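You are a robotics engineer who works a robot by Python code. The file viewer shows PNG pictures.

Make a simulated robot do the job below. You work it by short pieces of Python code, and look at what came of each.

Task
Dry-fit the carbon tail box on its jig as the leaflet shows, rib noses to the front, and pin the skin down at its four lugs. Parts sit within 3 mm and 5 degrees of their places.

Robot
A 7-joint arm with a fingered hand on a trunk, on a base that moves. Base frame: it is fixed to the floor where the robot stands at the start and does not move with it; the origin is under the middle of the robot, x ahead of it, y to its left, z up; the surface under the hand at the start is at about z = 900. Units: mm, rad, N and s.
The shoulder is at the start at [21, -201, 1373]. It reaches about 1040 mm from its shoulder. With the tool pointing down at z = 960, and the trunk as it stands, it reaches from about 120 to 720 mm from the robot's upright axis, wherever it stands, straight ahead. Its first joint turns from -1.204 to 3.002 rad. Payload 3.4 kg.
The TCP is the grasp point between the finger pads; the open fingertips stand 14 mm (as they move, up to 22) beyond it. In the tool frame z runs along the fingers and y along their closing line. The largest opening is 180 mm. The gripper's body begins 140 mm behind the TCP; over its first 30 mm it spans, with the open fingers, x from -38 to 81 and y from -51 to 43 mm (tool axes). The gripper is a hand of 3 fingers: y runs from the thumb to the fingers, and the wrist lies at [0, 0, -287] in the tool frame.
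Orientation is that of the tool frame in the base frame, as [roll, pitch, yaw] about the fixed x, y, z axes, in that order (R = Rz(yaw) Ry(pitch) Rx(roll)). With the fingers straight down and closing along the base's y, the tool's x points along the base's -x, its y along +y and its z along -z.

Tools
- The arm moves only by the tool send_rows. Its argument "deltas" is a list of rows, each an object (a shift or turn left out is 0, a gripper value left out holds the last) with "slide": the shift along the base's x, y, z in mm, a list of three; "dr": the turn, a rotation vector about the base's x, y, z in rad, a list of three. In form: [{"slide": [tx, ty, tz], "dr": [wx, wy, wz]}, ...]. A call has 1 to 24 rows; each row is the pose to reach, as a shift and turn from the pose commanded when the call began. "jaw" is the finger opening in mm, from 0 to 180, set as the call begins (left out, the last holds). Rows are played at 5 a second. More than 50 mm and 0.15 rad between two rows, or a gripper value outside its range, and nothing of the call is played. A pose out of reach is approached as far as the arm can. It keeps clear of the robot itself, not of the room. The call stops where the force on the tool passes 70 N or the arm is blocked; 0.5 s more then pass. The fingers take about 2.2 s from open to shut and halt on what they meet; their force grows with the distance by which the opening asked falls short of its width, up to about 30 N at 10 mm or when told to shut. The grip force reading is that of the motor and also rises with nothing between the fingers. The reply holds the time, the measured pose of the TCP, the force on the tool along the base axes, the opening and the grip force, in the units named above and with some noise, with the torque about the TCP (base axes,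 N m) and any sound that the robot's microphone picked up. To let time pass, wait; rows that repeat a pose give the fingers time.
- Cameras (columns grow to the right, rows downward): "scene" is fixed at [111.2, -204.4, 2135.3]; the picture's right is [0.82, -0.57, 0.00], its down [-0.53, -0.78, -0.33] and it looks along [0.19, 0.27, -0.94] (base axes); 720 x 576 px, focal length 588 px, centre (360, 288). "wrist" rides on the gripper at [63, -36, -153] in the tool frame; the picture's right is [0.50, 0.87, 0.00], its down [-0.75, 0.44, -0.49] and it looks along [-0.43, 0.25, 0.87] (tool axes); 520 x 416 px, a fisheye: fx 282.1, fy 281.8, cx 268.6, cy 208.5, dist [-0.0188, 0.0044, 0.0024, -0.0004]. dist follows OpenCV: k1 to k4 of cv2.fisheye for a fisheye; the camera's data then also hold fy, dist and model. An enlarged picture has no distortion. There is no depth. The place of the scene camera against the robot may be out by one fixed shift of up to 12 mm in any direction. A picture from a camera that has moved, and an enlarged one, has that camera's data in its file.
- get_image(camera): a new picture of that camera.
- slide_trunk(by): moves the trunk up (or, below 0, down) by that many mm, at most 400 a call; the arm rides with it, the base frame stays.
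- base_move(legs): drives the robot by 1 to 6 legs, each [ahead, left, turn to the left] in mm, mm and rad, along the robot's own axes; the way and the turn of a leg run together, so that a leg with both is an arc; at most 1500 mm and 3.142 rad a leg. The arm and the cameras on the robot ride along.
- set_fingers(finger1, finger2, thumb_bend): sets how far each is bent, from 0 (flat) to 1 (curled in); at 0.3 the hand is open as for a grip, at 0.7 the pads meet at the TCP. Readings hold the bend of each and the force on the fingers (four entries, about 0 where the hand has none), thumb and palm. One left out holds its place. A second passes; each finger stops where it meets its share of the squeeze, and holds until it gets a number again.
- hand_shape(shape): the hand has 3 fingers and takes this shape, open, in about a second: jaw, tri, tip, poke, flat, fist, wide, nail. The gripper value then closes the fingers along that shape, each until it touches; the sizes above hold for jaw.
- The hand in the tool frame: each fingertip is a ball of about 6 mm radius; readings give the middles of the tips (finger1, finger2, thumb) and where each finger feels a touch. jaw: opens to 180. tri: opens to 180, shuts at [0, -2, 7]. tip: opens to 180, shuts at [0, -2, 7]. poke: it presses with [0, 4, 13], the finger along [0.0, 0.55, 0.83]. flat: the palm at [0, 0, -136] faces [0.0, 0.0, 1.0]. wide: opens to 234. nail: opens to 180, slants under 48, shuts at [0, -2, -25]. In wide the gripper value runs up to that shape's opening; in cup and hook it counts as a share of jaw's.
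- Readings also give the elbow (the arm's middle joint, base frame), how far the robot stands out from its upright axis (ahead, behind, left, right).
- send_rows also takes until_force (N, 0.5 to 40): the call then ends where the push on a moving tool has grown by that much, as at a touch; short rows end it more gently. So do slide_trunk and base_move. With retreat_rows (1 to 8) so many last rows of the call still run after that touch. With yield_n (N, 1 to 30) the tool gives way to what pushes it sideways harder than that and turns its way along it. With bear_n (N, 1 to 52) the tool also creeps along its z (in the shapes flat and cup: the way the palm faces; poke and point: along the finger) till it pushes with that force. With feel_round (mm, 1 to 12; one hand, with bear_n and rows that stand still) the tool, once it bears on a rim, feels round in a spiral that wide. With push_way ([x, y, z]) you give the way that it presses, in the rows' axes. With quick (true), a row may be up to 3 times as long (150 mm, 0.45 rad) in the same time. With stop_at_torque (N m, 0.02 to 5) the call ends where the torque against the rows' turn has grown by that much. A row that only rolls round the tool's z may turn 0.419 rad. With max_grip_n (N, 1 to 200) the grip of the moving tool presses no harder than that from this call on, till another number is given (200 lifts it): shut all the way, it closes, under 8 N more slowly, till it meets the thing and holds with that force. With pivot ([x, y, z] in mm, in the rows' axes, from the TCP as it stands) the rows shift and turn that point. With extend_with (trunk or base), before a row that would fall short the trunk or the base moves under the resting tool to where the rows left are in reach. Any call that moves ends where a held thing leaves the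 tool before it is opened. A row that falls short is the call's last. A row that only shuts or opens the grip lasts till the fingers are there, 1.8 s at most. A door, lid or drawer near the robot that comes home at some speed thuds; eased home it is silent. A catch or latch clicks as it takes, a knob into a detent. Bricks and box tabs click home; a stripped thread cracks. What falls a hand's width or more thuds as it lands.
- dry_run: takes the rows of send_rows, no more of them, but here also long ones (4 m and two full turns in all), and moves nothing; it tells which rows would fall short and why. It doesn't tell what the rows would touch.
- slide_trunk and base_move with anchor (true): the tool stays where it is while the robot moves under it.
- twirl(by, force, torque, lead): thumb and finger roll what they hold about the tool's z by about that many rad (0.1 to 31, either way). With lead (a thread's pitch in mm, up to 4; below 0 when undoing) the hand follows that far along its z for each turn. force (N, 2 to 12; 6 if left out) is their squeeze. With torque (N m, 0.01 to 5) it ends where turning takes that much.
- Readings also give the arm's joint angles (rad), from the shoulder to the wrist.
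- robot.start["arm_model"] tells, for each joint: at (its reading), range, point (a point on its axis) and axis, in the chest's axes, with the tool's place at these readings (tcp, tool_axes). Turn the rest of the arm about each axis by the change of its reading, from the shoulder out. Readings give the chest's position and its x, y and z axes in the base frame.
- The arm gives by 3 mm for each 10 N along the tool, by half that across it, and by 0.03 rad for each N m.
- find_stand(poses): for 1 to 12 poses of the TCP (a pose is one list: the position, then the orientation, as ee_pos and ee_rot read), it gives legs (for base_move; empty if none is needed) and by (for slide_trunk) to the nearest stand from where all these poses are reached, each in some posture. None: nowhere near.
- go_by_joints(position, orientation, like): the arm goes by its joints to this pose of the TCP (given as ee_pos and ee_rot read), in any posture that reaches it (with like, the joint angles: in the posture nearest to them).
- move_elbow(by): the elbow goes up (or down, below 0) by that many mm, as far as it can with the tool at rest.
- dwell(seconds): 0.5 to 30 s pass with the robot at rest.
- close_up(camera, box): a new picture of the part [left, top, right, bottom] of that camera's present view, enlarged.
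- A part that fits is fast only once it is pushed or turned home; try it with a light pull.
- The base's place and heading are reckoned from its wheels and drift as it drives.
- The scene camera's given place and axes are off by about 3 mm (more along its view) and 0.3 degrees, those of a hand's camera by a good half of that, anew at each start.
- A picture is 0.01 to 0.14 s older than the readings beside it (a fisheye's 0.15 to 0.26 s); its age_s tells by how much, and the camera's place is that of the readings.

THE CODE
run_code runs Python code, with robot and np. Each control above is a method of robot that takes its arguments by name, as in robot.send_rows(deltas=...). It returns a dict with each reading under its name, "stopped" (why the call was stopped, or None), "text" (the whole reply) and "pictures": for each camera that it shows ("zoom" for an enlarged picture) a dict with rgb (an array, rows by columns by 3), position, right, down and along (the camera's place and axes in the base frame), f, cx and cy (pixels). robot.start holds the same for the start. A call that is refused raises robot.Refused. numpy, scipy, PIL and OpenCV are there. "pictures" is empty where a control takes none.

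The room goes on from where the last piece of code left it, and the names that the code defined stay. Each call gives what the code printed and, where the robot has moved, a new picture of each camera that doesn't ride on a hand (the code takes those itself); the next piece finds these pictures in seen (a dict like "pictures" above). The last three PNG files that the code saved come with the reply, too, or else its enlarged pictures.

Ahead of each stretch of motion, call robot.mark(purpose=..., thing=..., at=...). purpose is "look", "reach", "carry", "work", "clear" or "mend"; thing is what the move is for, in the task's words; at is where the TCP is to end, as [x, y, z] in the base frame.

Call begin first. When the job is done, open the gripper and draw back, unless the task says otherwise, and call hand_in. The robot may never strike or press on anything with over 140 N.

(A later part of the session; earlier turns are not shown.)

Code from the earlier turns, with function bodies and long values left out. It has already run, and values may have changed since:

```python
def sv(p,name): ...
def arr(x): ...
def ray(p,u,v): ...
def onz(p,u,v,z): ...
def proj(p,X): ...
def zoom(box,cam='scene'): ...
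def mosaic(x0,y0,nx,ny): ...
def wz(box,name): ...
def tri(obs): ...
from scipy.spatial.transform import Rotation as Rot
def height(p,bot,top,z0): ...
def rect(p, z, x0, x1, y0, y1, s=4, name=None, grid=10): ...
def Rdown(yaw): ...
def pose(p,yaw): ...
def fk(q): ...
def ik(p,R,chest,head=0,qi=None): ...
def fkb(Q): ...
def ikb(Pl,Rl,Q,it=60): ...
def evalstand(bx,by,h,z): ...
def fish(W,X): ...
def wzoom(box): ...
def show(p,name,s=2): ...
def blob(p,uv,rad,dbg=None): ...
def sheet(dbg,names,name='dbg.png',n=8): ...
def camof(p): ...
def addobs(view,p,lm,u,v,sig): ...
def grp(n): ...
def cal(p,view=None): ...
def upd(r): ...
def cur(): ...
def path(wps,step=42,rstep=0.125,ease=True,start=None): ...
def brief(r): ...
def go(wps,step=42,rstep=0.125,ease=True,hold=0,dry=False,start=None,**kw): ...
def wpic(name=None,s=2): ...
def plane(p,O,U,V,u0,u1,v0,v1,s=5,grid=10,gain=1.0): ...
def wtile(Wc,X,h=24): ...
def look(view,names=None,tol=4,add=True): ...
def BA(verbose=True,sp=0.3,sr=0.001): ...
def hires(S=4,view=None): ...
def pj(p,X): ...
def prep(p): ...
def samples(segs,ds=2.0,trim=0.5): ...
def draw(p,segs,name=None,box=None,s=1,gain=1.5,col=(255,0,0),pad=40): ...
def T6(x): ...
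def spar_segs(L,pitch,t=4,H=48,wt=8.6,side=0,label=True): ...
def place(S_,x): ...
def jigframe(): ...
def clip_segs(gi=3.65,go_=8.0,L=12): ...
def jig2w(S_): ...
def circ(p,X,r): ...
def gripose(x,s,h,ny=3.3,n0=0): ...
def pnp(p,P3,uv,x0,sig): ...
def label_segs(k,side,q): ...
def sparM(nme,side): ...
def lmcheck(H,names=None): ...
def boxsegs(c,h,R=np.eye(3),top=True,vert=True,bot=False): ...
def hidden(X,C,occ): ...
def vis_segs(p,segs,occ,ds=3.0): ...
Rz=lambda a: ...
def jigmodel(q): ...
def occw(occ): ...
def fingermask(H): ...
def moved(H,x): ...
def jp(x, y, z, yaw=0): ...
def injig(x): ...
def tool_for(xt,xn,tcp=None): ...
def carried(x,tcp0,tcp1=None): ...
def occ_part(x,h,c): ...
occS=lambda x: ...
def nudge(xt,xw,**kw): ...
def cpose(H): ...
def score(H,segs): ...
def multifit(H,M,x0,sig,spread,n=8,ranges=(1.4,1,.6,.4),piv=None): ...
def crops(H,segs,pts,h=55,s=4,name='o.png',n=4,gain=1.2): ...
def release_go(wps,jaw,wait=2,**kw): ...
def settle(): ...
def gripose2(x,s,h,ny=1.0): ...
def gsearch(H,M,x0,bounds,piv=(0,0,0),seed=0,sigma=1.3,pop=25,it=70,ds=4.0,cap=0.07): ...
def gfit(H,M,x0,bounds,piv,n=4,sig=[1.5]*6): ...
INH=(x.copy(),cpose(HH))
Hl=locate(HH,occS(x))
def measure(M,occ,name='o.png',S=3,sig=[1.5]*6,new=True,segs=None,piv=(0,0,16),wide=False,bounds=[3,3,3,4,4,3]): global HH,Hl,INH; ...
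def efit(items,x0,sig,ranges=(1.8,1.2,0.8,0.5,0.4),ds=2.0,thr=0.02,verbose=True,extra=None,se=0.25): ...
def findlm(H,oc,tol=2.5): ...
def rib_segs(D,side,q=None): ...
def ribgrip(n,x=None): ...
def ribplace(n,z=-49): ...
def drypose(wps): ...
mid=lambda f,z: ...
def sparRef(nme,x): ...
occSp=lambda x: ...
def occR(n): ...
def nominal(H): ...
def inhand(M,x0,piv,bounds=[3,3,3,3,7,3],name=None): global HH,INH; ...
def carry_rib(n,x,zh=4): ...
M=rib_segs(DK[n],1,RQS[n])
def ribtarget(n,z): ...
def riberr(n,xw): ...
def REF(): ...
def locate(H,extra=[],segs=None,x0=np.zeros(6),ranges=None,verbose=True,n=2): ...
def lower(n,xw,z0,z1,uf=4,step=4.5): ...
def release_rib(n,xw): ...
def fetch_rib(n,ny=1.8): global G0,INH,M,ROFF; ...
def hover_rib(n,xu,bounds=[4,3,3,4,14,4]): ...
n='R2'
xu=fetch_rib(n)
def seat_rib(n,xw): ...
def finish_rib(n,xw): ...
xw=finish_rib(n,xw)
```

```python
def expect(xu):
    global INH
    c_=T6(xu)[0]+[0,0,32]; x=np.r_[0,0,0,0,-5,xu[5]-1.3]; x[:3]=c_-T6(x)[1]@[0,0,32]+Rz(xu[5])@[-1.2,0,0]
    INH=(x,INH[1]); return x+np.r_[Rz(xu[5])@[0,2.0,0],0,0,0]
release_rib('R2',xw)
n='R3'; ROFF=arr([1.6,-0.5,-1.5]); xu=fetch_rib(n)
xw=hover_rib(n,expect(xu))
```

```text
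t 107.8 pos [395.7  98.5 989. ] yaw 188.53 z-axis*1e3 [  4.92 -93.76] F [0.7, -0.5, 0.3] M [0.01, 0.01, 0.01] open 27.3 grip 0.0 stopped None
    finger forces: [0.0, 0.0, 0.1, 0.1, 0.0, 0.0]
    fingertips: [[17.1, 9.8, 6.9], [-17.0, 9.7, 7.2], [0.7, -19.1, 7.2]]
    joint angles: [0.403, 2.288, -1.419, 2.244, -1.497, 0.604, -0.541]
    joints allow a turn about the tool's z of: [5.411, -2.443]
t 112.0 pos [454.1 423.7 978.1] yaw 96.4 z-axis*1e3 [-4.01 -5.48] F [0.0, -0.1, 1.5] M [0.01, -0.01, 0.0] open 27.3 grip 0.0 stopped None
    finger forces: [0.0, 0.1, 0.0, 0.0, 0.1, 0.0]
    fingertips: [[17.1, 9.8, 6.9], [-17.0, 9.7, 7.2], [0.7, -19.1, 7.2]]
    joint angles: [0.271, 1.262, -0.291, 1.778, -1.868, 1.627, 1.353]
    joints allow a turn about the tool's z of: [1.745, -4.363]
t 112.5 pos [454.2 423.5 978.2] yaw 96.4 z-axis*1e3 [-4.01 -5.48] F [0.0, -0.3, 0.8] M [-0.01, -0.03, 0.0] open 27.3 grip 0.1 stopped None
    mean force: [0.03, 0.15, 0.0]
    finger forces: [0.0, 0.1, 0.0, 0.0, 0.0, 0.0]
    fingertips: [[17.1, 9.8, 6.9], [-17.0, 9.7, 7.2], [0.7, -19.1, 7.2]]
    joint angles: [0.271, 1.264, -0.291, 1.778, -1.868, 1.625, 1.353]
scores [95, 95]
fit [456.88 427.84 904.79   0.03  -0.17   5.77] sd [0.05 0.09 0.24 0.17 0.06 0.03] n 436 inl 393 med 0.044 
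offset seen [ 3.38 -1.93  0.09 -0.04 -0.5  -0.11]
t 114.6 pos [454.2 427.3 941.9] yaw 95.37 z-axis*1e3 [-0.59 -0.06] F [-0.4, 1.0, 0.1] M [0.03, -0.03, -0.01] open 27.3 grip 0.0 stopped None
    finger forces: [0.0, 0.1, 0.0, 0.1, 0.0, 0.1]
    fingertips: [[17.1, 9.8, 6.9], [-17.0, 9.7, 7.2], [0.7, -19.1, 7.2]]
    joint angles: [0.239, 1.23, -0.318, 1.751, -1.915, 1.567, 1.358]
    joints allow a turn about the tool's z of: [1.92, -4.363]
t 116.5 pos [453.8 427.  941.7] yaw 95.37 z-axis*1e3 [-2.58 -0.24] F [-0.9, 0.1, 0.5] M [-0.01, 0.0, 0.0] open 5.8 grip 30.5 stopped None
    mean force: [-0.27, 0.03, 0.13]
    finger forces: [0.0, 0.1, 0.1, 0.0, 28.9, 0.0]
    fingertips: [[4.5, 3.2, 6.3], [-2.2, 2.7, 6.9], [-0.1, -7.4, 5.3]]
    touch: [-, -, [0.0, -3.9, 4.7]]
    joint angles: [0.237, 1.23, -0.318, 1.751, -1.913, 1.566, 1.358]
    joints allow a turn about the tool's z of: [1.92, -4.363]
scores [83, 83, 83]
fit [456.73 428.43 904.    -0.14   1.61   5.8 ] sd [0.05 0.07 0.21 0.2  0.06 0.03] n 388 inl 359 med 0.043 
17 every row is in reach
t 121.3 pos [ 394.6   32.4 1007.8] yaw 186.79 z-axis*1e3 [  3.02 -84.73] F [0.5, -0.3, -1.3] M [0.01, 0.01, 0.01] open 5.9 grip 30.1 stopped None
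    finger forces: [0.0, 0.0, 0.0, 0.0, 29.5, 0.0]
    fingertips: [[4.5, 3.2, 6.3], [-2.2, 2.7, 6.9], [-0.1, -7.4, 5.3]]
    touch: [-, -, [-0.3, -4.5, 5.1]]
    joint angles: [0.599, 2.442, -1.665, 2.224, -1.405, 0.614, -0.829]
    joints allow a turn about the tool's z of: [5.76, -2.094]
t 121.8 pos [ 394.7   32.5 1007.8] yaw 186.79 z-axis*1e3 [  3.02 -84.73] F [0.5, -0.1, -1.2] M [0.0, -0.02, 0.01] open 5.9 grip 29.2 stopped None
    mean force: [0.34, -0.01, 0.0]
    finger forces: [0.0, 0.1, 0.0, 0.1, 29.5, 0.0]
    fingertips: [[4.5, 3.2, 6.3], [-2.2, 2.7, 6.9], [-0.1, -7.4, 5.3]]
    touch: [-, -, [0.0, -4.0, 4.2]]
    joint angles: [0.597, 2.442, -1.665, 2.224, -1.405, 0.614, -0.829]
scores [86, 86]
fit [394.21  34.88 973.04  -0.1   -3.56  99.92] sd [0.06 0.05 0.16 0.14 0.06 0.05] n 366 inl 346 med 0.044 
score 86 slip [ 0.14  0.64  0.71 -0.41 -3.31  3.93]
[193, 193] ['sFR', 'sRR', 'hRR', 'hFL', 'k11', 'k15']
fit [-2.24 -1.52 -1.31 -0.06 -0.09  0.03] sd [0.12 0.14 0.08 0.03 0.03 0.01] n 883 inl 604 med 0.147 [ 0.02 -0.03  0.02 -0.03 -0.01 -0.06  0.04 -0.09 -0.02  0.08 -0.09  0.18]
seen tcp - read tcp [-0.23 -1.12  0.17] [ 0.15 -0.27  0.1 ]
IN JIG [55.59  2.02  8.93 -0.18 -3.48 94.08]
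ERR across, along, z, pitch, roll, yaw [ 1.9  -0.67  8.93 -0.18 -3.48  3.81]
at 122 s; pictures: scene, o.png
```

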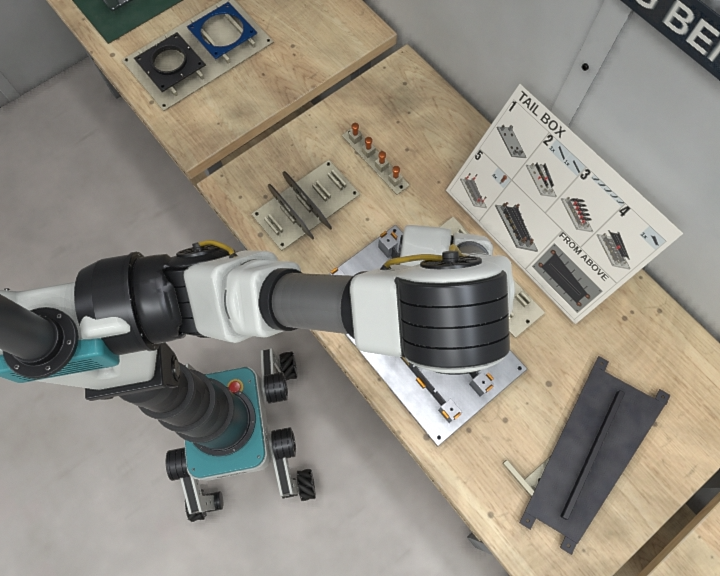

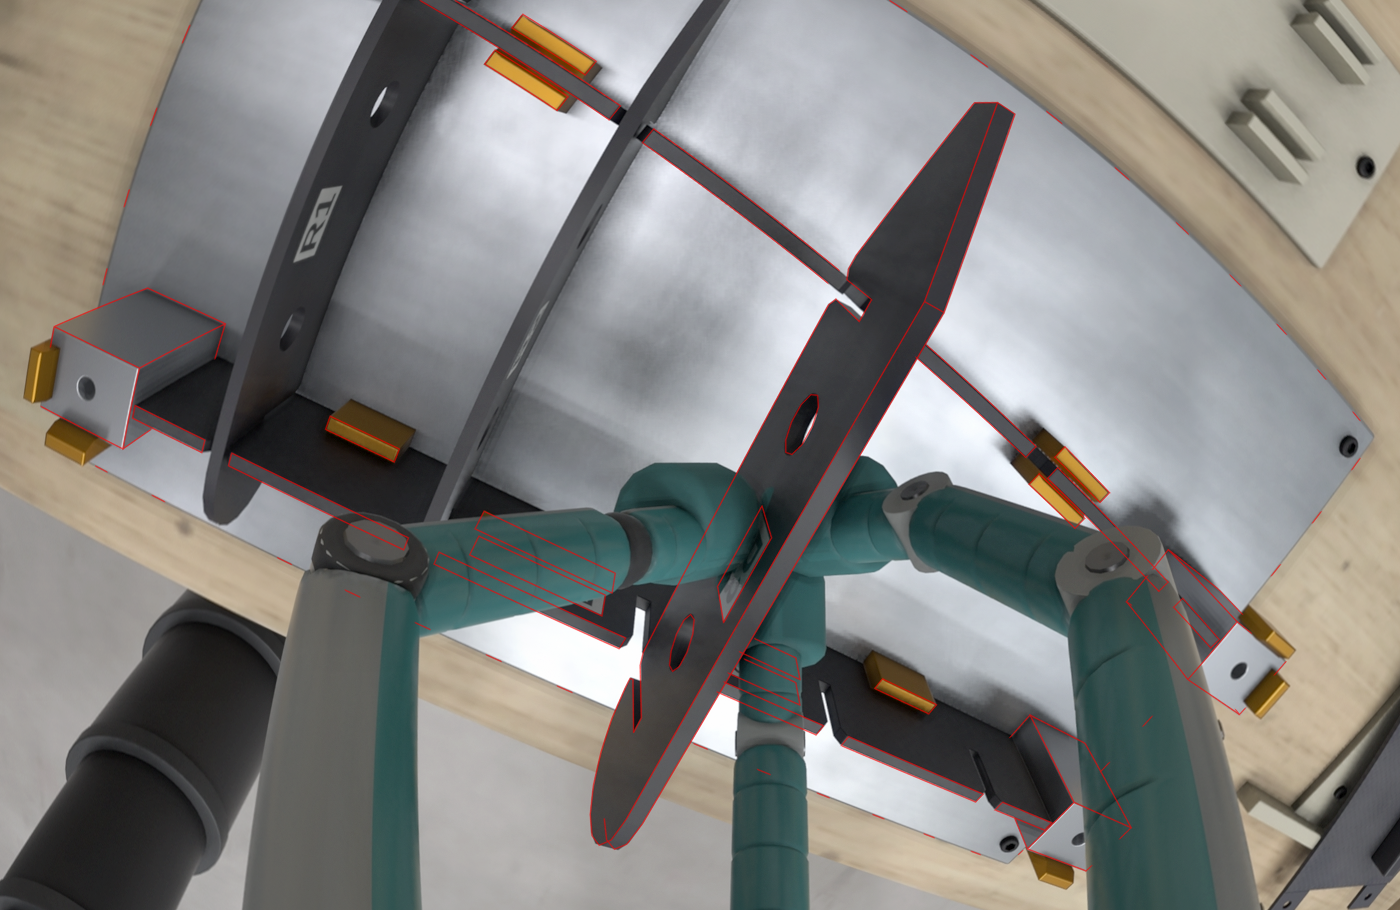

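```python
def seat_rib(n,xw):
    w0=tool_for(ribtarget(n,2.5),xw); w2=tool_for(ribtarget(n,-20.5),xw)
    rows=path([w0],step=6,rstep=.05,ease=False); a_=arr(rows[-1]['slide']); b_=w2[0]-cur()[0]
    rows+=[dict(slide=(a_+(b_-a_)*f).round(2).tolist(),dr=rows[-1]['dr']) for f in (.08,.28,.5,.72,.9,1)]
    r=upd(robot.send_rows(deltas=rows,until_force=4)); brief(r); settle()
    xw=measure(M,occR(n),segs=REF(),piv=(0,-2,32),bounds=[3,2,2,6,10,4],name=None); e=riberr(n,xw)
    if r['stopped'] is None and abs(e[0])<2.8 and abs(e[1])<1.6 and np.abs(e[3:]).max()<1.6: xw=finish_rib(n,xw)
    else: draw(Hl,np.r_[Hl['vis'],place(M,xw)],'o.png')
    return xw
xw=seat_rib(n,xw)
```

```text
t 124.5 pos [395.9  30.9 977.2] yaw 183.0 z-axis*1e3 [   4.37 -141.08] F [-0.1, -0.3, -0.3] M [0.0, 0.01, 0.0] open 5.9 grip 29.8 stopped None
    finger forces: [0.1, 0.0, 0.0, 0.1, 29.7, 0.1]
    fingertips: [[4.5, 3.2, 6.3], [-2.2, 2.7, 6.9], [-0.1, -7.4, 5.3]]
    touch: [-, -, [-0.5, -3.2, 5.1]]
    joint angles: [0.506, 2.323, -1.621, 2.208, -1.546, 0.592, -0.557]
    joints allow a turn about the tool's z of: [5.76, -2.443]
t 125.0 pos [395.7  30.7 977.2] yaw 183.0 z-axis*1e3 [   4.37 -141.08] F [0.0, 0.4, 0.2] M [-0.01, -0.01, 0.02] open 5.9 grip 30.2 stopped None
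    mean force: [-0.16, 0.17, -0.66]
    finger forces: [0.0, 0.0, 0.1, 0.0, 29.7, 0.0]
    fingertips: [[4.5, 3.2, 6.3], [-2.2, 2.7, 6.9], [-0.1, -7.4, 5.3]]
    touch: [-, -, [-0.1, -4.2, 5.2]]
    joint angles: [0.506, 2.325, -1.621, 2.208, -1.546, 0.592, -0.557]
scores [81, 81]
fit [394.33  30.53 941.55  -0.09  -0.59  96.54] sd [0.06 0.05 0.15 0.14 0.06 0.05] n 370 inl 344 med 0.047 
score 81 slip [-0.03  0.16  0.06  0.02 -0.39  0.47]
[201, 202] ['sFR', 'sRR', 'hRR', 'hFL', 'k11']
fit [-2.83 -0.66 -0.55  0.06 -0.06  0.12] sd [0.1  0.12 0.08 0.02 0.03 0.01] n 967 inl 545 med 0.206 [ 0.05 -0.05 -0.   -0.   -0.04 -0.1   0.28 -0.32  0.02  0.12]
seen tcp - read tcp [-2.02 -0.76 -0.06] [ 0.17 -0.22  0.11]
IN JIG [ 54.79  -1.08 -21.9   -0.16  -0.65  90.78]
ERR across, along, z, pitch, roll, yaw [ -1.19   0.15 -21.9   -0.16  -0.65   0.5 ]
t 127.6 pos [394.2  31.8 949.4] yaw 182.55 z-axis*1e3 [   3.77 -152.97] F [0.4, 0.4, 2.8] M [-0.03, -0.02, -0.01] open 5.9 grip 29.9 stopped None
    finger forces: [0.1, 0.1, 0.1, 0.0, 30.0, 0.0]
    fingertips: [[4.5, 3.2, 6.3], [-1.7, 3.2, 7.5], [-0.1, -7.4, 5.3]]
    touch: [-, -, [0.7, -3.8, 5.5]]
    joint angles: [0.483, 2.236, -1.623, 2.182, -1.644, 0.579, -0.428]
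    joints allow a turn about the tool's z of: [3.491, -2.443]
t 128.1 pos [394.2  31.9 949.3] yaw 182.53 z-axis*1e3 [   5.74 -152.88] F [0.6, 0.6, 3.8] M [-0.01, 0.01, -0.02] open 5.8 grip 30.1 stopped None
    mean force: [0.83, -0.3, 3.02]
    finger forces: [0.0, 0.0, 0.0, 0.0, 29.9, 0.1]
    fingertips: [[4.5, 3.2, 6.3], [-1.7, 3.2, 7.5], [-0.1, -6.2, 4.9]]
    touch: [-, -, [0.1, -4.8, 5.6]]
    joint angles: [0.483, 2.236, -1.621, 2.182, -1.644, 0.579, -0.426]
scores [70, 70]
fit [394.36  31.42 913.52   0.42  -0.38  95.83] sd [0.07 0.06 0.16 0.16 0.08 0.06] n 354 inl 308 med 0.069 
score 70 slip [-0.13  0.13  0.24  0.54 -0.48 -0.18]
[214, 213] ['sRR', 'hRR']
fit [-2.61  0.1  -0.5  -0.13  0.12  0.08] sd [0.09 0.11 0.07 0.02 0.03 0.01] n 970 inl 761 med 0.136 [ 0.06 -0.03 -0.11 -0.09]
seen tcp - read tcp [-0.71 -0.47  0.01] [-0.03  0.01  0.02]
IN JIG [ 54.52   0.03 -49.47   0.56  -0.26  90.04]
ERR across, along, z, pitch, roll, yaw [ -0.08   0.41 -49.47   0.56  -0.26  -0.23]
at 128 s; pictures: scene, o.png
```

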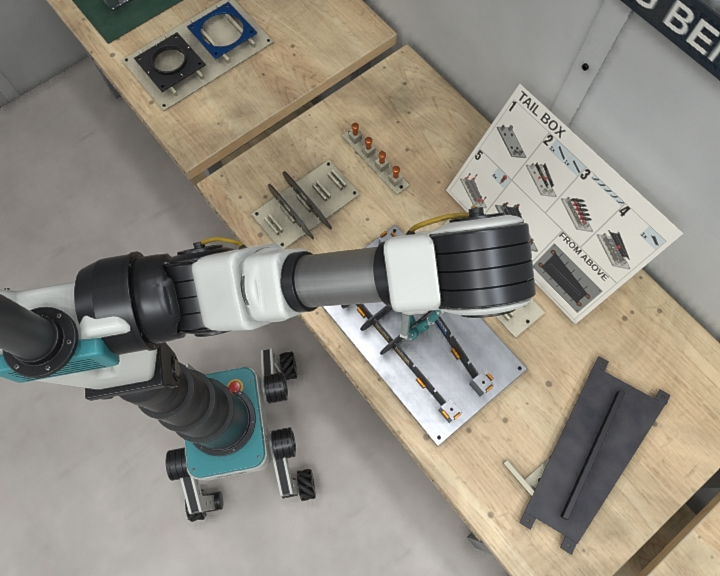

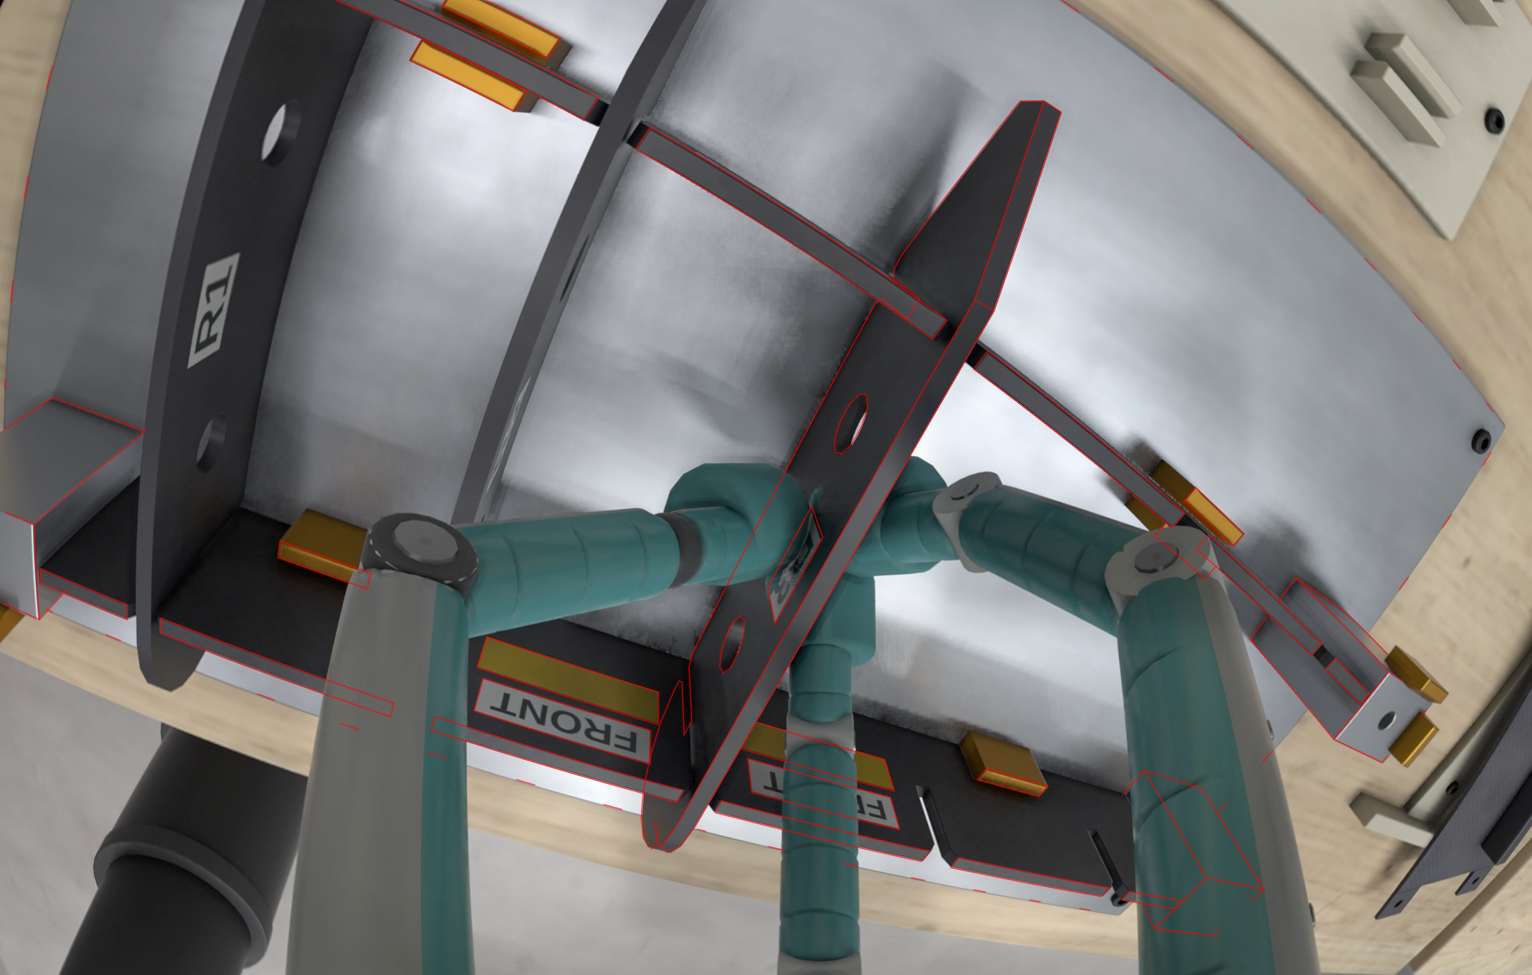

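```python
def carry_rib(n,x,zh=4):
    tp,tR=tool_for(ribplace(n,zh),x); p,R=cur(); rv=Rot.from_matrix(tR@R.T).as_rotvec(); Rf=lambda f:Rot.from_rotvec(f*rv).as_matrix()@R
    mid=lambda f,z:np.r_[(p*(1-f)+tp*f)[:2],z]; zc=tp[2]+20
    wp=[(p+[0,0,28],R),(mid(.02,p[2]+58),R),(mid(.2,zc),Rf(.2)),(mid(.85,zc),Rf(.93)),(mid(.99,tp[2]+9),tR),(tp,tR)]
    rows=path(wp,step=36,rstep=.13); last=dict(slide=(arr(rows[-1]['slide'])-[0,0,55]).tolist(),dr=rows[-1]['dr'])
    t=robot.dry_run(deltas=rows+[last])['text']; print(len(rows),t.split('\n')[0]); assert t.startswith('every row'),t
    robot.mark(purpose='carry',thing='rib '+n,at=(tp-[0,0,49+zh]).round(1).tolist())
    r=upd(robot.send_rows(deltas=rows)); brief(r); settle(); return r
def expect(xu):
    global INH
    c_=T6(xu)[0]+[0,0,32]; x=np.r_[0,0,0,0,-6.5,xu[5]]; x[:3]=c_-T6(x)[1]@[0,0,32]+Rz(xu[5])@[-1.2,0,0]+[0,0,1]
    INH=(x,INH[1]); return x+np.r_[Rz(xu[5])@[0,1.5,0],0,0,0]
release_rib('R3',xw)
n='R4'; ROFF=arr([3.0,-1,-0.7]); xu=fetch_rib(n,ny=2.0)
xw=hover_rib(n,expect(xu),bounds=[4,3,3,4,12,6])
```

```text
t 130.6 pos [393.   32.2 987.4] yaw 182.55 z-axis*1e3 [   3.77 -152.97] F [-0.2, -0.6, -0.5] M [0.01, 0.05, 0.01] open 26.1 grip 0.1 stopped None
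    finger forces: [0.0, 0.0, 0.0, 0.0, 0.1, 0.0]
    fingertips: [[17.6, 9.3, 8.9], [-17.6, 10.0, 6.9], [0.3, -19.3, 6.9]]
    joint angles: [0.487, 2.349, -1.593, 2.225, -1.527, 0.607, -0.553]
    joints allow a turn about the tool's z of: [5.585, -2.443]
t 134.6 pos [365.7 415.9 978.6] yaw 95.72 z-axis*1e3 [1.58 0.16] F [0.3, -0.6, -1.0] M [-0.04, 0.02, 0.05] open 26.1 grip 0.0 stopped None
    finger forces: [0.0, 0.0, 0.0, 0.1, 0.1, 0.0]
    fingertips: [[17.6, 9.3, 8.9], [-17.6, 10.0, 6.9], [0.3, -19.3, 6.9]]
    joint angles: [0.38, 1.318, -0.518, 2.016, -1.845, 1.56, 1.634]
    joints allow a turn about the tool's z of: [1.396, -4.538]
t 135.1 pos [365.6 415.8 978.6] yaw 95.72 z-axis*1e3 [1.58 0.16] F [-0.3, -0.2, -0.8] M [0.01, -0.02, -0.01] open 26.1 grip 0.2 stopped None
    mean force: [0.2, 0.0, 0.14]
    finger forces: [0.0, 0.0, 0.0, 0.0, 0.0, 0.0]
    fingertips: [[17.6, 9.3, 8.9], [-17.6, 10.0, 6.9], [0.3, -19.3, 6.9]]
    joint angles: [0.38, 1.318, -0.518, 2.016, -1.845, 1.56, 1.634]
scores [92, 92]
fit [365.58 419.67 905.56  -0.32  -0.26   5.91] sd [0.07 0.12 0.3  0.19 0.07 0.04] n 430 inl 382 med 0.048 
offset seen [ 3.55 -0.76  1.25 -0.26 -0.4   0.07]
t 137.1 pos [362.9 418.6 944.3] yaw 95.72 z-axis*1e3 [-0.59 -0.06] F [0.2, 0.4, -0.4] M [0.0, 0.01, -0.01] open 26.1 grip 0.0 stopped None
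    finger forces: [0.0, 0.1, 0.0, 0.0, 0.0, 0.0]
    fingertips: [[17.6, 9.3, 8.9], [-17.6, 10.0, 6.9], [0.3, -19.3, 6.9]]
    joint angles: [0.349, 1.279, -0.55, 1.984, -1.904, 1.515, 1.627]
    joints allow a turn about the tool's z of: [1.396, -4.538]
t 138.9 pos [362.  418.4 942.8] yaw 95.83 z-axis*1e3 [-0.49 -1.06] F [-1.7, 0.6, 0.0] M [0.01, 0.1, 0.05] open 4.9 grip 30.3 stopped None
    mean force: [-0.55, -0.16, 0.08]
    finger forces: [0.0, 0.0, 0.0, 0.0, 28.1, 0.0]
    fingertips: [[2.3, 2.7, 7.0], [-4.1, 3.3, 7.0], [-0.4, -7.1, 5.0]]
    touch: [-, -, [0.3, -4.7, 5.1]]
    joint angles: [0.349, 1.279, -0.55, 1.983, -1.902, 1.513, 1.623]
    joints allow a turn about the tool's z of: [1.396, -4.538]
scores [73, 73, 73]
fit [364.67 420.25 904.61  -0.03  -1.38   5.88] sd [0.08 0.13 0.3  0.23 0.08 0.06] n 357 inl 302 med 0.046 
18 every row is in reach
t 144.0 pos [ 397.1  -32.9 1006.3] yaw 185.93 z-axis*1e3 [   8.32 -119.08] F [0.1, 0.7, 0.2] M [0.02, 0.01, 0.0] open 5.1 grip 29.8 stopped None
    finger forces: [0.1, 0.0, 0.0, 0.0, 29.9, 0.0]
    fingertips: [[2.7, 3.3, 7.2], [-4.1, 3.3, 7.0], [0.3, -6.3, 3.6]]
    touch: [-, -, [0.2, -3.9, 3.9]]
    joint angles: [0.714, 2.52, -1.817, 2.164, -1.424, 0.651, -0.974]
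    joints allow a turn about the tool's z of: [6.283, -1.92]
t 144.5 pos [ 397.1  -32.7 1006.3] yaw 185.93 z-axis*1e3 [   8.32 -119.08] F [0.5, 0.2, -0.4] M [-0.03, 0.0, 0.0] open 5.1 grip 29.9 stopped None
    mean force: [0.0, -0.12, -0.9]
    finger forces: [0.0, 0.0, 0.0, 0.1, 29.9, 0.1]
    fingertips: [[2.7, 3.3, 7.2], [-4.1, 3.3, 7.0], [0.3, -6.3, 3.6]]
    touch: [-, -, [-0.5, -4.6, 5.0]]
    joint angles: [0.714, 2.52, -1.817, 2.164, -1.424, 0.651, -0.974]
scores [83, 82]
fit [395.64 -32.25 969.55   0.61  -2.8   94.37] sd [0.06 0.05 0.15 0.14 0.07 0.05] n 361 inl 327 med 0.047 
score 83 slip [-0.66  2.03 -1.35  0.46 -3.28 -1.61]
[182, 182] ['sRR', 'hFR', 'k2', 'k11', 'k15']
fit [-2.29  0.01 -0.35 -0.05  0.09 -0.  ] sd [0.14 0.17 0.07 0.03 0.04 0.01] n 840 inl 568 med 0.137 [-0.   -0.02 -0.07 -0.18  0.14 -0.05 -0.01  0.02 -0.    0.  ]
seen tcp - read tcp [-1.06 -0.69  0.82] [-0.01 -0.17  0.06]
IN JIG [ 49.64 -63.23   6.58   0.7   -2.75  88.49]
ERR across, along, z, pitch, roll, yaw [ 1.73  0.67  6.58  0.7  -2.75 -1.84]
at 145 s; pictures: scene, o.png
```

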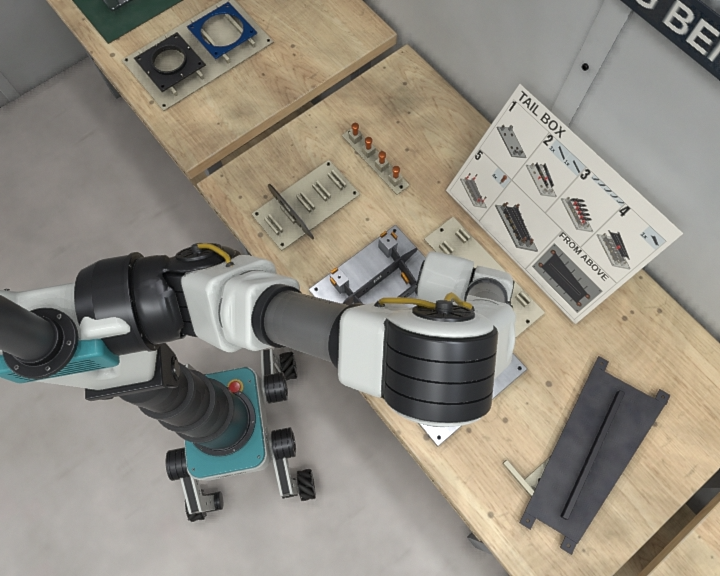

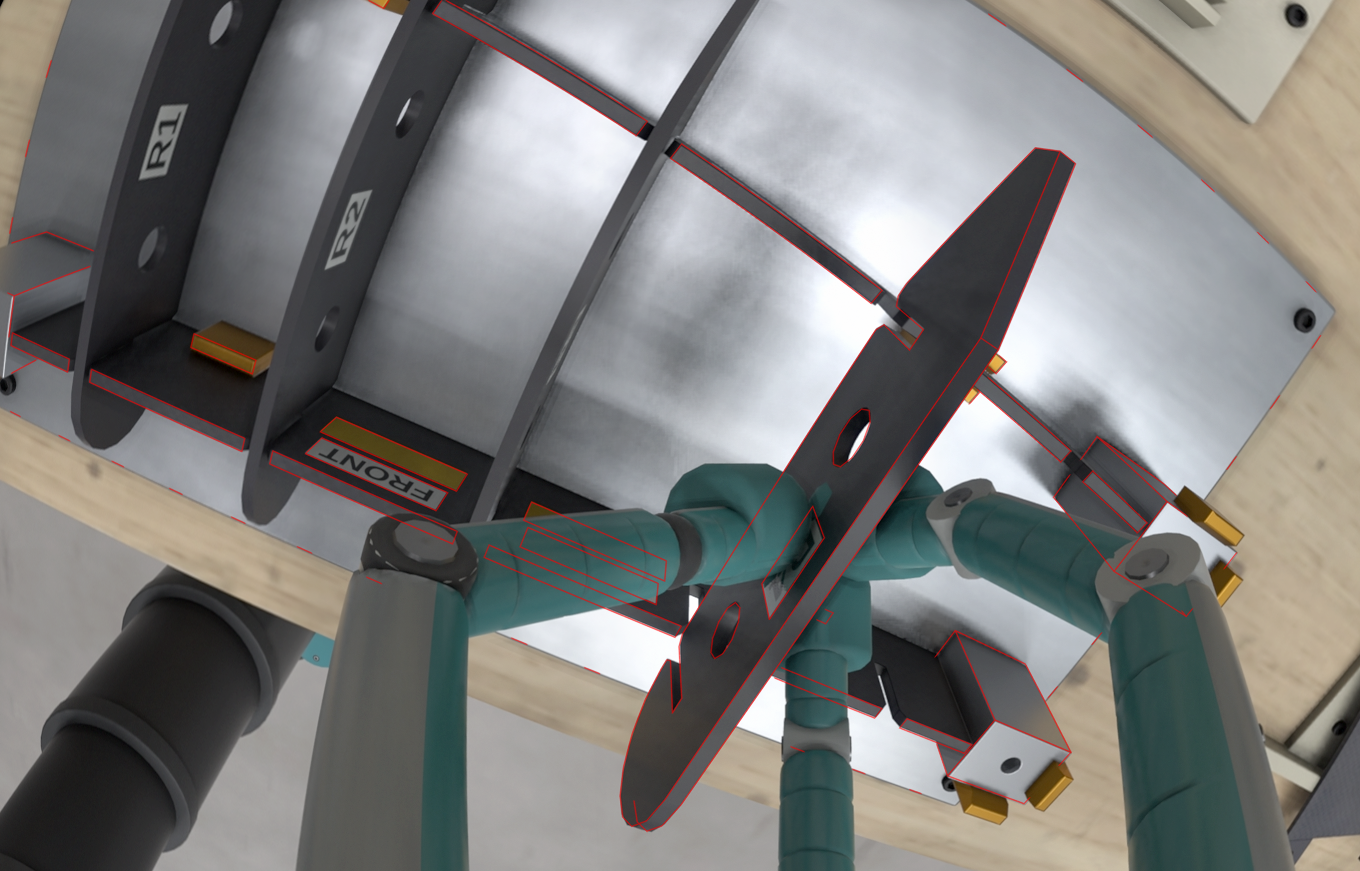

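```python
xw=seat_rib(n,xw)
```

```text
t 147.3 pos [398.4 -34.3 980.7] yaw 187.63 z-axis*1e3 [  32.67 -159.92] F [-0.3, 0.1, -0.9] M [0.03, -0.05, -0.02] open 5.1 grip 30.0 stopped None
    finger forces: [0.0, 0.0, 0.1, 0.0, 30.1, 0.1]
    fingertips: [[2.7, 3.3, 7.2], [-4.1, 3.3, 7.0], [0.3, -6.3, 3.6]]
    touch: [-, -, [0.6, -4.4, 5.0]]
    joint angles: [0.688, 2.426, -1.817, 2.166, -1.592, 0.62, -0.798]
    joints allow a turn about the tool's z of: [3.84, -2.094]
t 147.8 pos [398.  -34.3 980.6] yaw 187.63 z-axis*1e3 [  32.67 -159.92] F [-0.3, -0.1, -0.8] M [-0.02, -0.04, 0.01] open 5.1 grip 30.0 stopped None
    mean force: [-0.4, 0.07, -0.1]
    finger forces: [0.1, 0.0, 0.0, 0.1, 30.1, 0.0]
    fingertips: [[2.7, 3.3, 7.2], [-4.1, 3.3, 7.0], [0.3, -6.3, 3.6]]
    touch: [-, -, [0.9, -3.9, 6.0]]
    joint angles: [0.686, 2.426, -1.817, 2.168, -1.593, 0.62, -0.796]
scores [79, 79]
fit [396.9  -33.87 943.43  -0.21  -1.3   95.83] sd [0.06 0.06 0.15 0.14 0.07 0.06] n 358 inl 310 med 0.058 
score 79 slip [-0.03  0.41  0.02 -0.03 -0.88 -0.35]
[165, 164] ['sRR', 'hFR', 'k2', 'k11']
fit [-2.58 -0.21 -0.83  0.06 -0.23  0.09] sd [0.11 0.14 0.08 0.03 0.03 0.01] n 738 inl 527 med 0.108 [ 0.02 -0.01  0.02 -0.01  0.01 -0.03  0.04  0.11]
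seen tcp - read tcp [-0.69  0.45 -0.47] [ 0.21 -0.35  0.13]
IN JIG [ 51.58 -65.   -20.45  -0.46  -1.33  90.06]
ERR across, along, z, pitch, roll, yaw [ -0.06  -1.25 -20.45  -0.46  -1.33  -0.27]
t 150.4 pos [396.8 -34.  950.3] yaw 188.37 z-axis*1e3 [  27.7 -188.4] F [0.1, -0.6, 2.8] M [0.02, -0.03, 0.0] open 5.4 grip 29.9 stopped None
    finger forces: [0.0, 0.1, 0.0, 0.0, 30.8, 0.0]
    fingertips: [[2.7, 3.3, 7.2], [-3.9, 3.7, 5.9], [0.3, -6.3, 3.6]]
    touch: [-, -, [0.6, -3.4, 4.8]]
    joint angles: [0.675, 2.323, -1.833, 2.14, -1.696, 0.611, -0.67]
    joints allow a turn about the tool's z of: [3.84, -2.269]
t 150.9 pos [396.9 -33.9 950.2] yaw 188.37 z-axis*1e3 [  27.7 -188.4] F [-1.1, -0.1, 4.5] M [-0.02, 0.0, 0.01] open 5.4 grip 29.5 stopped None
    mean force: [-1.02, 0.04, 4.37]
    finger forces: [0.0, 0.0, 0.1, 0.1, 30.9, 0.0]
    fingertips: [[2.7, 3.3, 7.2], [-3.9, 3.7, 5.9], [0.3, -6.3, 3.6]]
    touch: [-, -, [-0.1, -3.3, 5.1]]
    joint angles: [0.675, 2.323, -1.833, 2.138, -1.695, 0.613, -0.67]
scores [72, 72]
fit [395.23 -33.9  914.25   0.41  -0.52  95.88] sd [0.06 0.08 0.14 0.15 0.1  0.07] n 347 inl 293 med 0.096 
score 71 slip [-0.19  0.11  0.44  0.1  -0.73 -0.51]
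[174, 174] ['sRR', 'hFR', 'k11']
fit [-1.64 -0.14 -1.13 -0.06 -0.06  0.05] sd [0.1  0.14 0.09 0.04 0.04 0.02] n 771 inl 567 med 0.123 [ 0.   -0.04  0.   -0.13  0.02  0.09]
seen tcp - read tcp [-0.39  0.76  0.27] [ 0.22 -0.21  0.02]
IN JIG [ 50.22 -65.17 -49.63   0.36  -0.46  90.05]
ERR across, along, z, pitch, roll, yaw [ -0.22   0.11 -49.63   0.36  -0.46  -0.28]
at 151 s; pictures: scene, o.png
```

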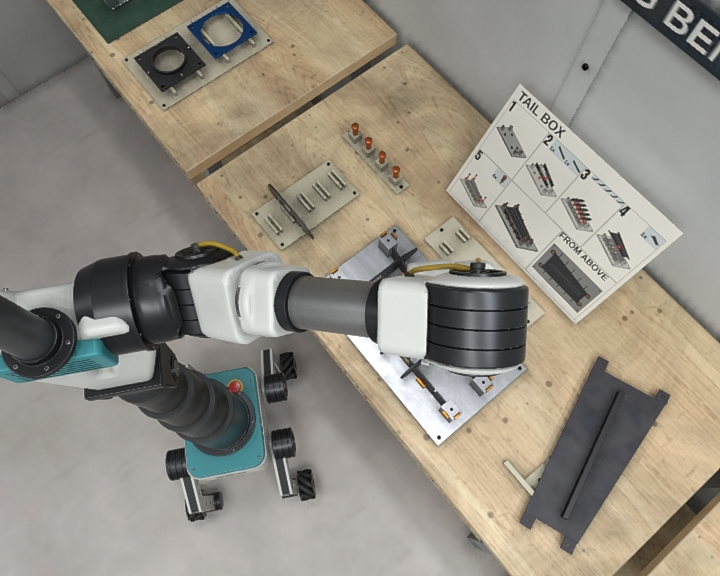

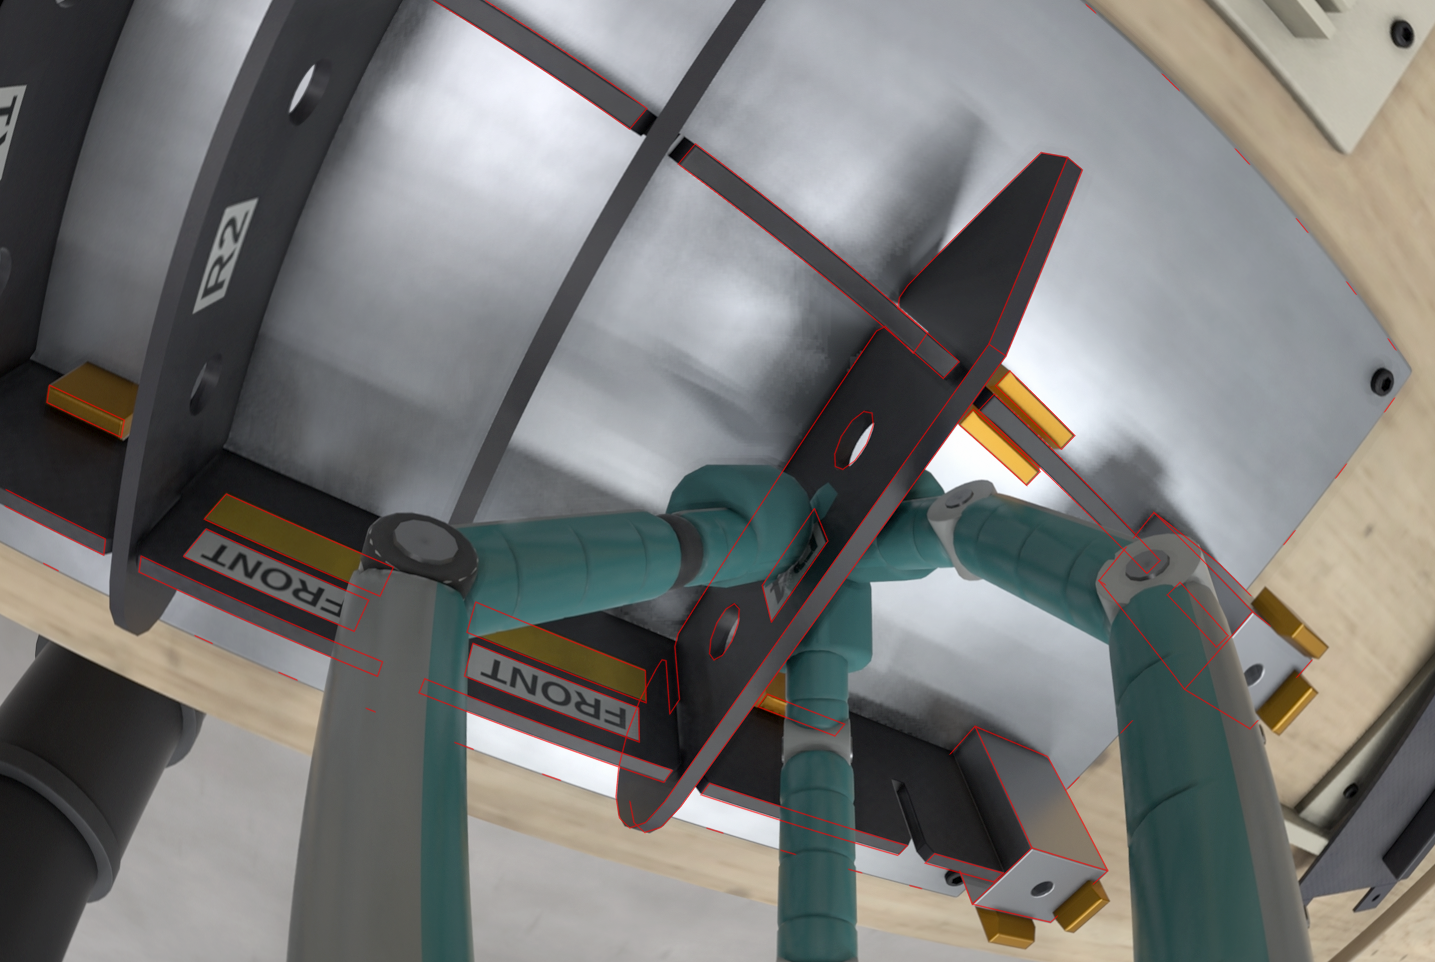

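```python
release_rib('R4',xw)
n='R5'; ROFF=arr([3.4,-0.8,0]); xu=fetch_rib(n,ny=1.8)
xw=hover_rib(n,expect(xu),bounds=[4,3,3,4,12,6])
```

```text
t 154.2 pos [396.1 -32.2 990.5] yaw 188.42 z-axis*1e3 [  27.6  -186.43] F [0.4, -0.5, -0.4] M [-0.02, 0.03, 0.01] open 25.5 grip 0.0 stopped None
    finger forces: [0.0, 0.0, 0.0, 0.0, 0.1, 0.1]
    fingertips: [[16.7, 10.0, 8.3], [-17.2, 10.2, 7.1], [-0.6, -19.3, 8.0]]
    joint angles: [0.646, 2.435, -1.775, 2.185, -1.583, 0.641, -0.789]
    joints allow a turn about the tool's z of: [6.283, -2.094]
t 158.6 pos [320.1 411.3 977.4] yaw 95.83 z-axis*1e3 [-1.89  2.82] F [-0.3, 0.9, -0.9] M [0.01, 0.0, 0.02] open 25.6 grip 0.1 stopped None
    finger forces: [0.0, 0.0, 0.0, 0.0, 0.0, 0.0]
    fingertips: [[16.7, 10.0, 8.3], [-17.2, 10.2, 7.1], [-0.6, -19.3, 8.0]]
    joint angles: [0.663, 1.347, -0.867, 2.121, -1.826, 1.499, 1.791]
    joints allow a turn about the tool's z of: [1.222, -4.712]
t 159.1 pos [320.1 411.1 977.3] yaw 95.83 z-axis*1e3 [-2.88  2.72] F [-1.1, 0.4, 0.3] M [0.02, -0.02, 0.03] open 25.6 grip 0.1 stopped None
    mean force: [-0.07, -0.11, 0.31]
    finger forces: [0.0, 0.0, 0.0, 0.0, 0.0, 0.0]
    fingertips: [[16.7, 10.0, 8.3], [-17.2, 10.2, 7.1], [-0.6, -19.3, 8.0]]
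    joint angles: [0.663, 1.347, -0.867, 2.121, -1.826, 1.499, 1.791]
scores [92, 92]
fit [319.73 415.98 903.67  -0.14  -0.17   5.97] sd [0.06 0.1  0.24 0.19 0.07 0.04] n 421 inl 389 med 0.044 
offset seen [ 3.53  0.4  -0.96 -0.25 -0.25  0.09]
t 161.0 pos [318.1 414.1 942.2] yaw 95.66 z-axis*1e3 [ 3.07 -4.72] F [-0.5, -0.3, 0.1] M [0.01, 0.0, -0.01] open 25.6 grip 0.0 stopped None
    finger forces: [0.0, 0.0, 0.0, 0.1, 0.0, 0.0]
    fingertips: [[16.7, 10.0, 8.3], [-17.2, 10.2, 7.1], [-0.6, -19.3, 8.0]]
    joint angles: [0.625, 1.306, -0.899, 2.084, -1.892, 1.464, 1.792]
    joints allow a turn about the tool's z of: [1.222, -4.712]
t 163.0 pos [317.7 414.1 942. ] yaw 95.66 z-axis*1e3 [ 2.88 -2.73] F [-0.6, -0.3, -0.1] M [-0.04, 0.05, 0.01] open 5.6 grip 30.0 stopped None
    mean force: [-0.59, -0.25, 0.06]
    finger forces: [0.0, 0.0, 0.0, 0.1, 28.5, 0.0]
    fingertips: [[3.6, 4.5, 7.0], [-3.3, 4.8, 4.9], [0.0, -5.5, 5.7]]
    touch: [-, -, [-0.6, -3.0, 4.4]]
    joint angles: [0.623, 1.307, -0.899, 2.082, -1.892, 1.463, 1.792]
    joints allow a turn about the tool's z of: [1.222, -4.712]
scores [70, 70, 70]
fit [318.96 415.78 903.91   0.89  -1.59   5.92] sd [0.05 0.08 0.2  0.19 0.07 0.05] n 350 inl 308 med 0.043 
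18 every row is in reach
t 167.9 pos [ 398.5  -97.3 1005.8] yaw 185.68 z-axis*1e3 [  10.02 -110.91] F [-0.4, -0.2, -1.2] M [0.0, -0.02, 0.02] open 5.6 grip 30.1 stopped None
    finger forces: [0.0, 0.0, 0.0, 0.0, 29.1, 0.0]
    fingertips: [[3.6, 4.5, 7.0], [-3.3, 4.8, 4.9], [0.0, -5.5, 5.7]]
    touch: [-, -, [0.0, -3.0, 4.6]]
    joint angles: [0.616, 2.545, -1.998, 2.073, -1.145, 0.45, -1.368]
    joints allow a turn about the tool's z of: [6.283, -1.571]
t 168.4 pos [ 398.4  -97.1 1005.8] yaw 185.84 z-axis*1e3 [  11.04 -107.82] F [-0.2, -1.1, -0.3] M [0.0, 0.0, 0.02] open 5.6 grip 29.9 stopped None
    mean force: [-0.06, 0.04, -0.93]
    finger forces: [0.0, 0.1, 0.0, 0.0, 29.1, 0.1]
    fingertips: [[3.6, 4.5, 7.0], [-3.3, 4.8, 4.9], [0.0, -5.5, 5.7]]
    touch: [-, -, [0.5, -2.9, 5.2]]
    joint angles: [0.616, 2.545, -1.998, 2.075, -1.145, 0.45, -1.368]
scores [78, 78]
fit [395.87 -97.09 969.     1.54  -0.04  95.16] sd [0.07 0.06 0.17 0.17 0.06 0.05] n 336 inl 312 med 0.042 
score 78 slip [-0.74  0.66 -1.16  1.23  0.2  -0.56]
[170, 170] ['sRR', 'hRR', 'k1', 'k11']
fit [-1.01 -0.49 -0.68 -0.29  0.01  0.1 ] sd [0.16 0.22 0.08 0.05 0.04 0.02] n 730 inl 621 med 0.088 [ 0.09 -0.   -0.05 -0.05 -0.1  -0.11 -0.06  0.02]
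seen tcp - read tcp [-0.48 -0.63  0.25] [-0.2  -0.16 -0.07]
IN JIG [  44.72 -129.27    5.9     1.54    0.25   89.39]
ERR across, along, z, pitch, roll, yaw [ 0.75  0.99  5.9   1.54  0.25 -1.  ]
at 168 s; pictures: scene, o.png
```

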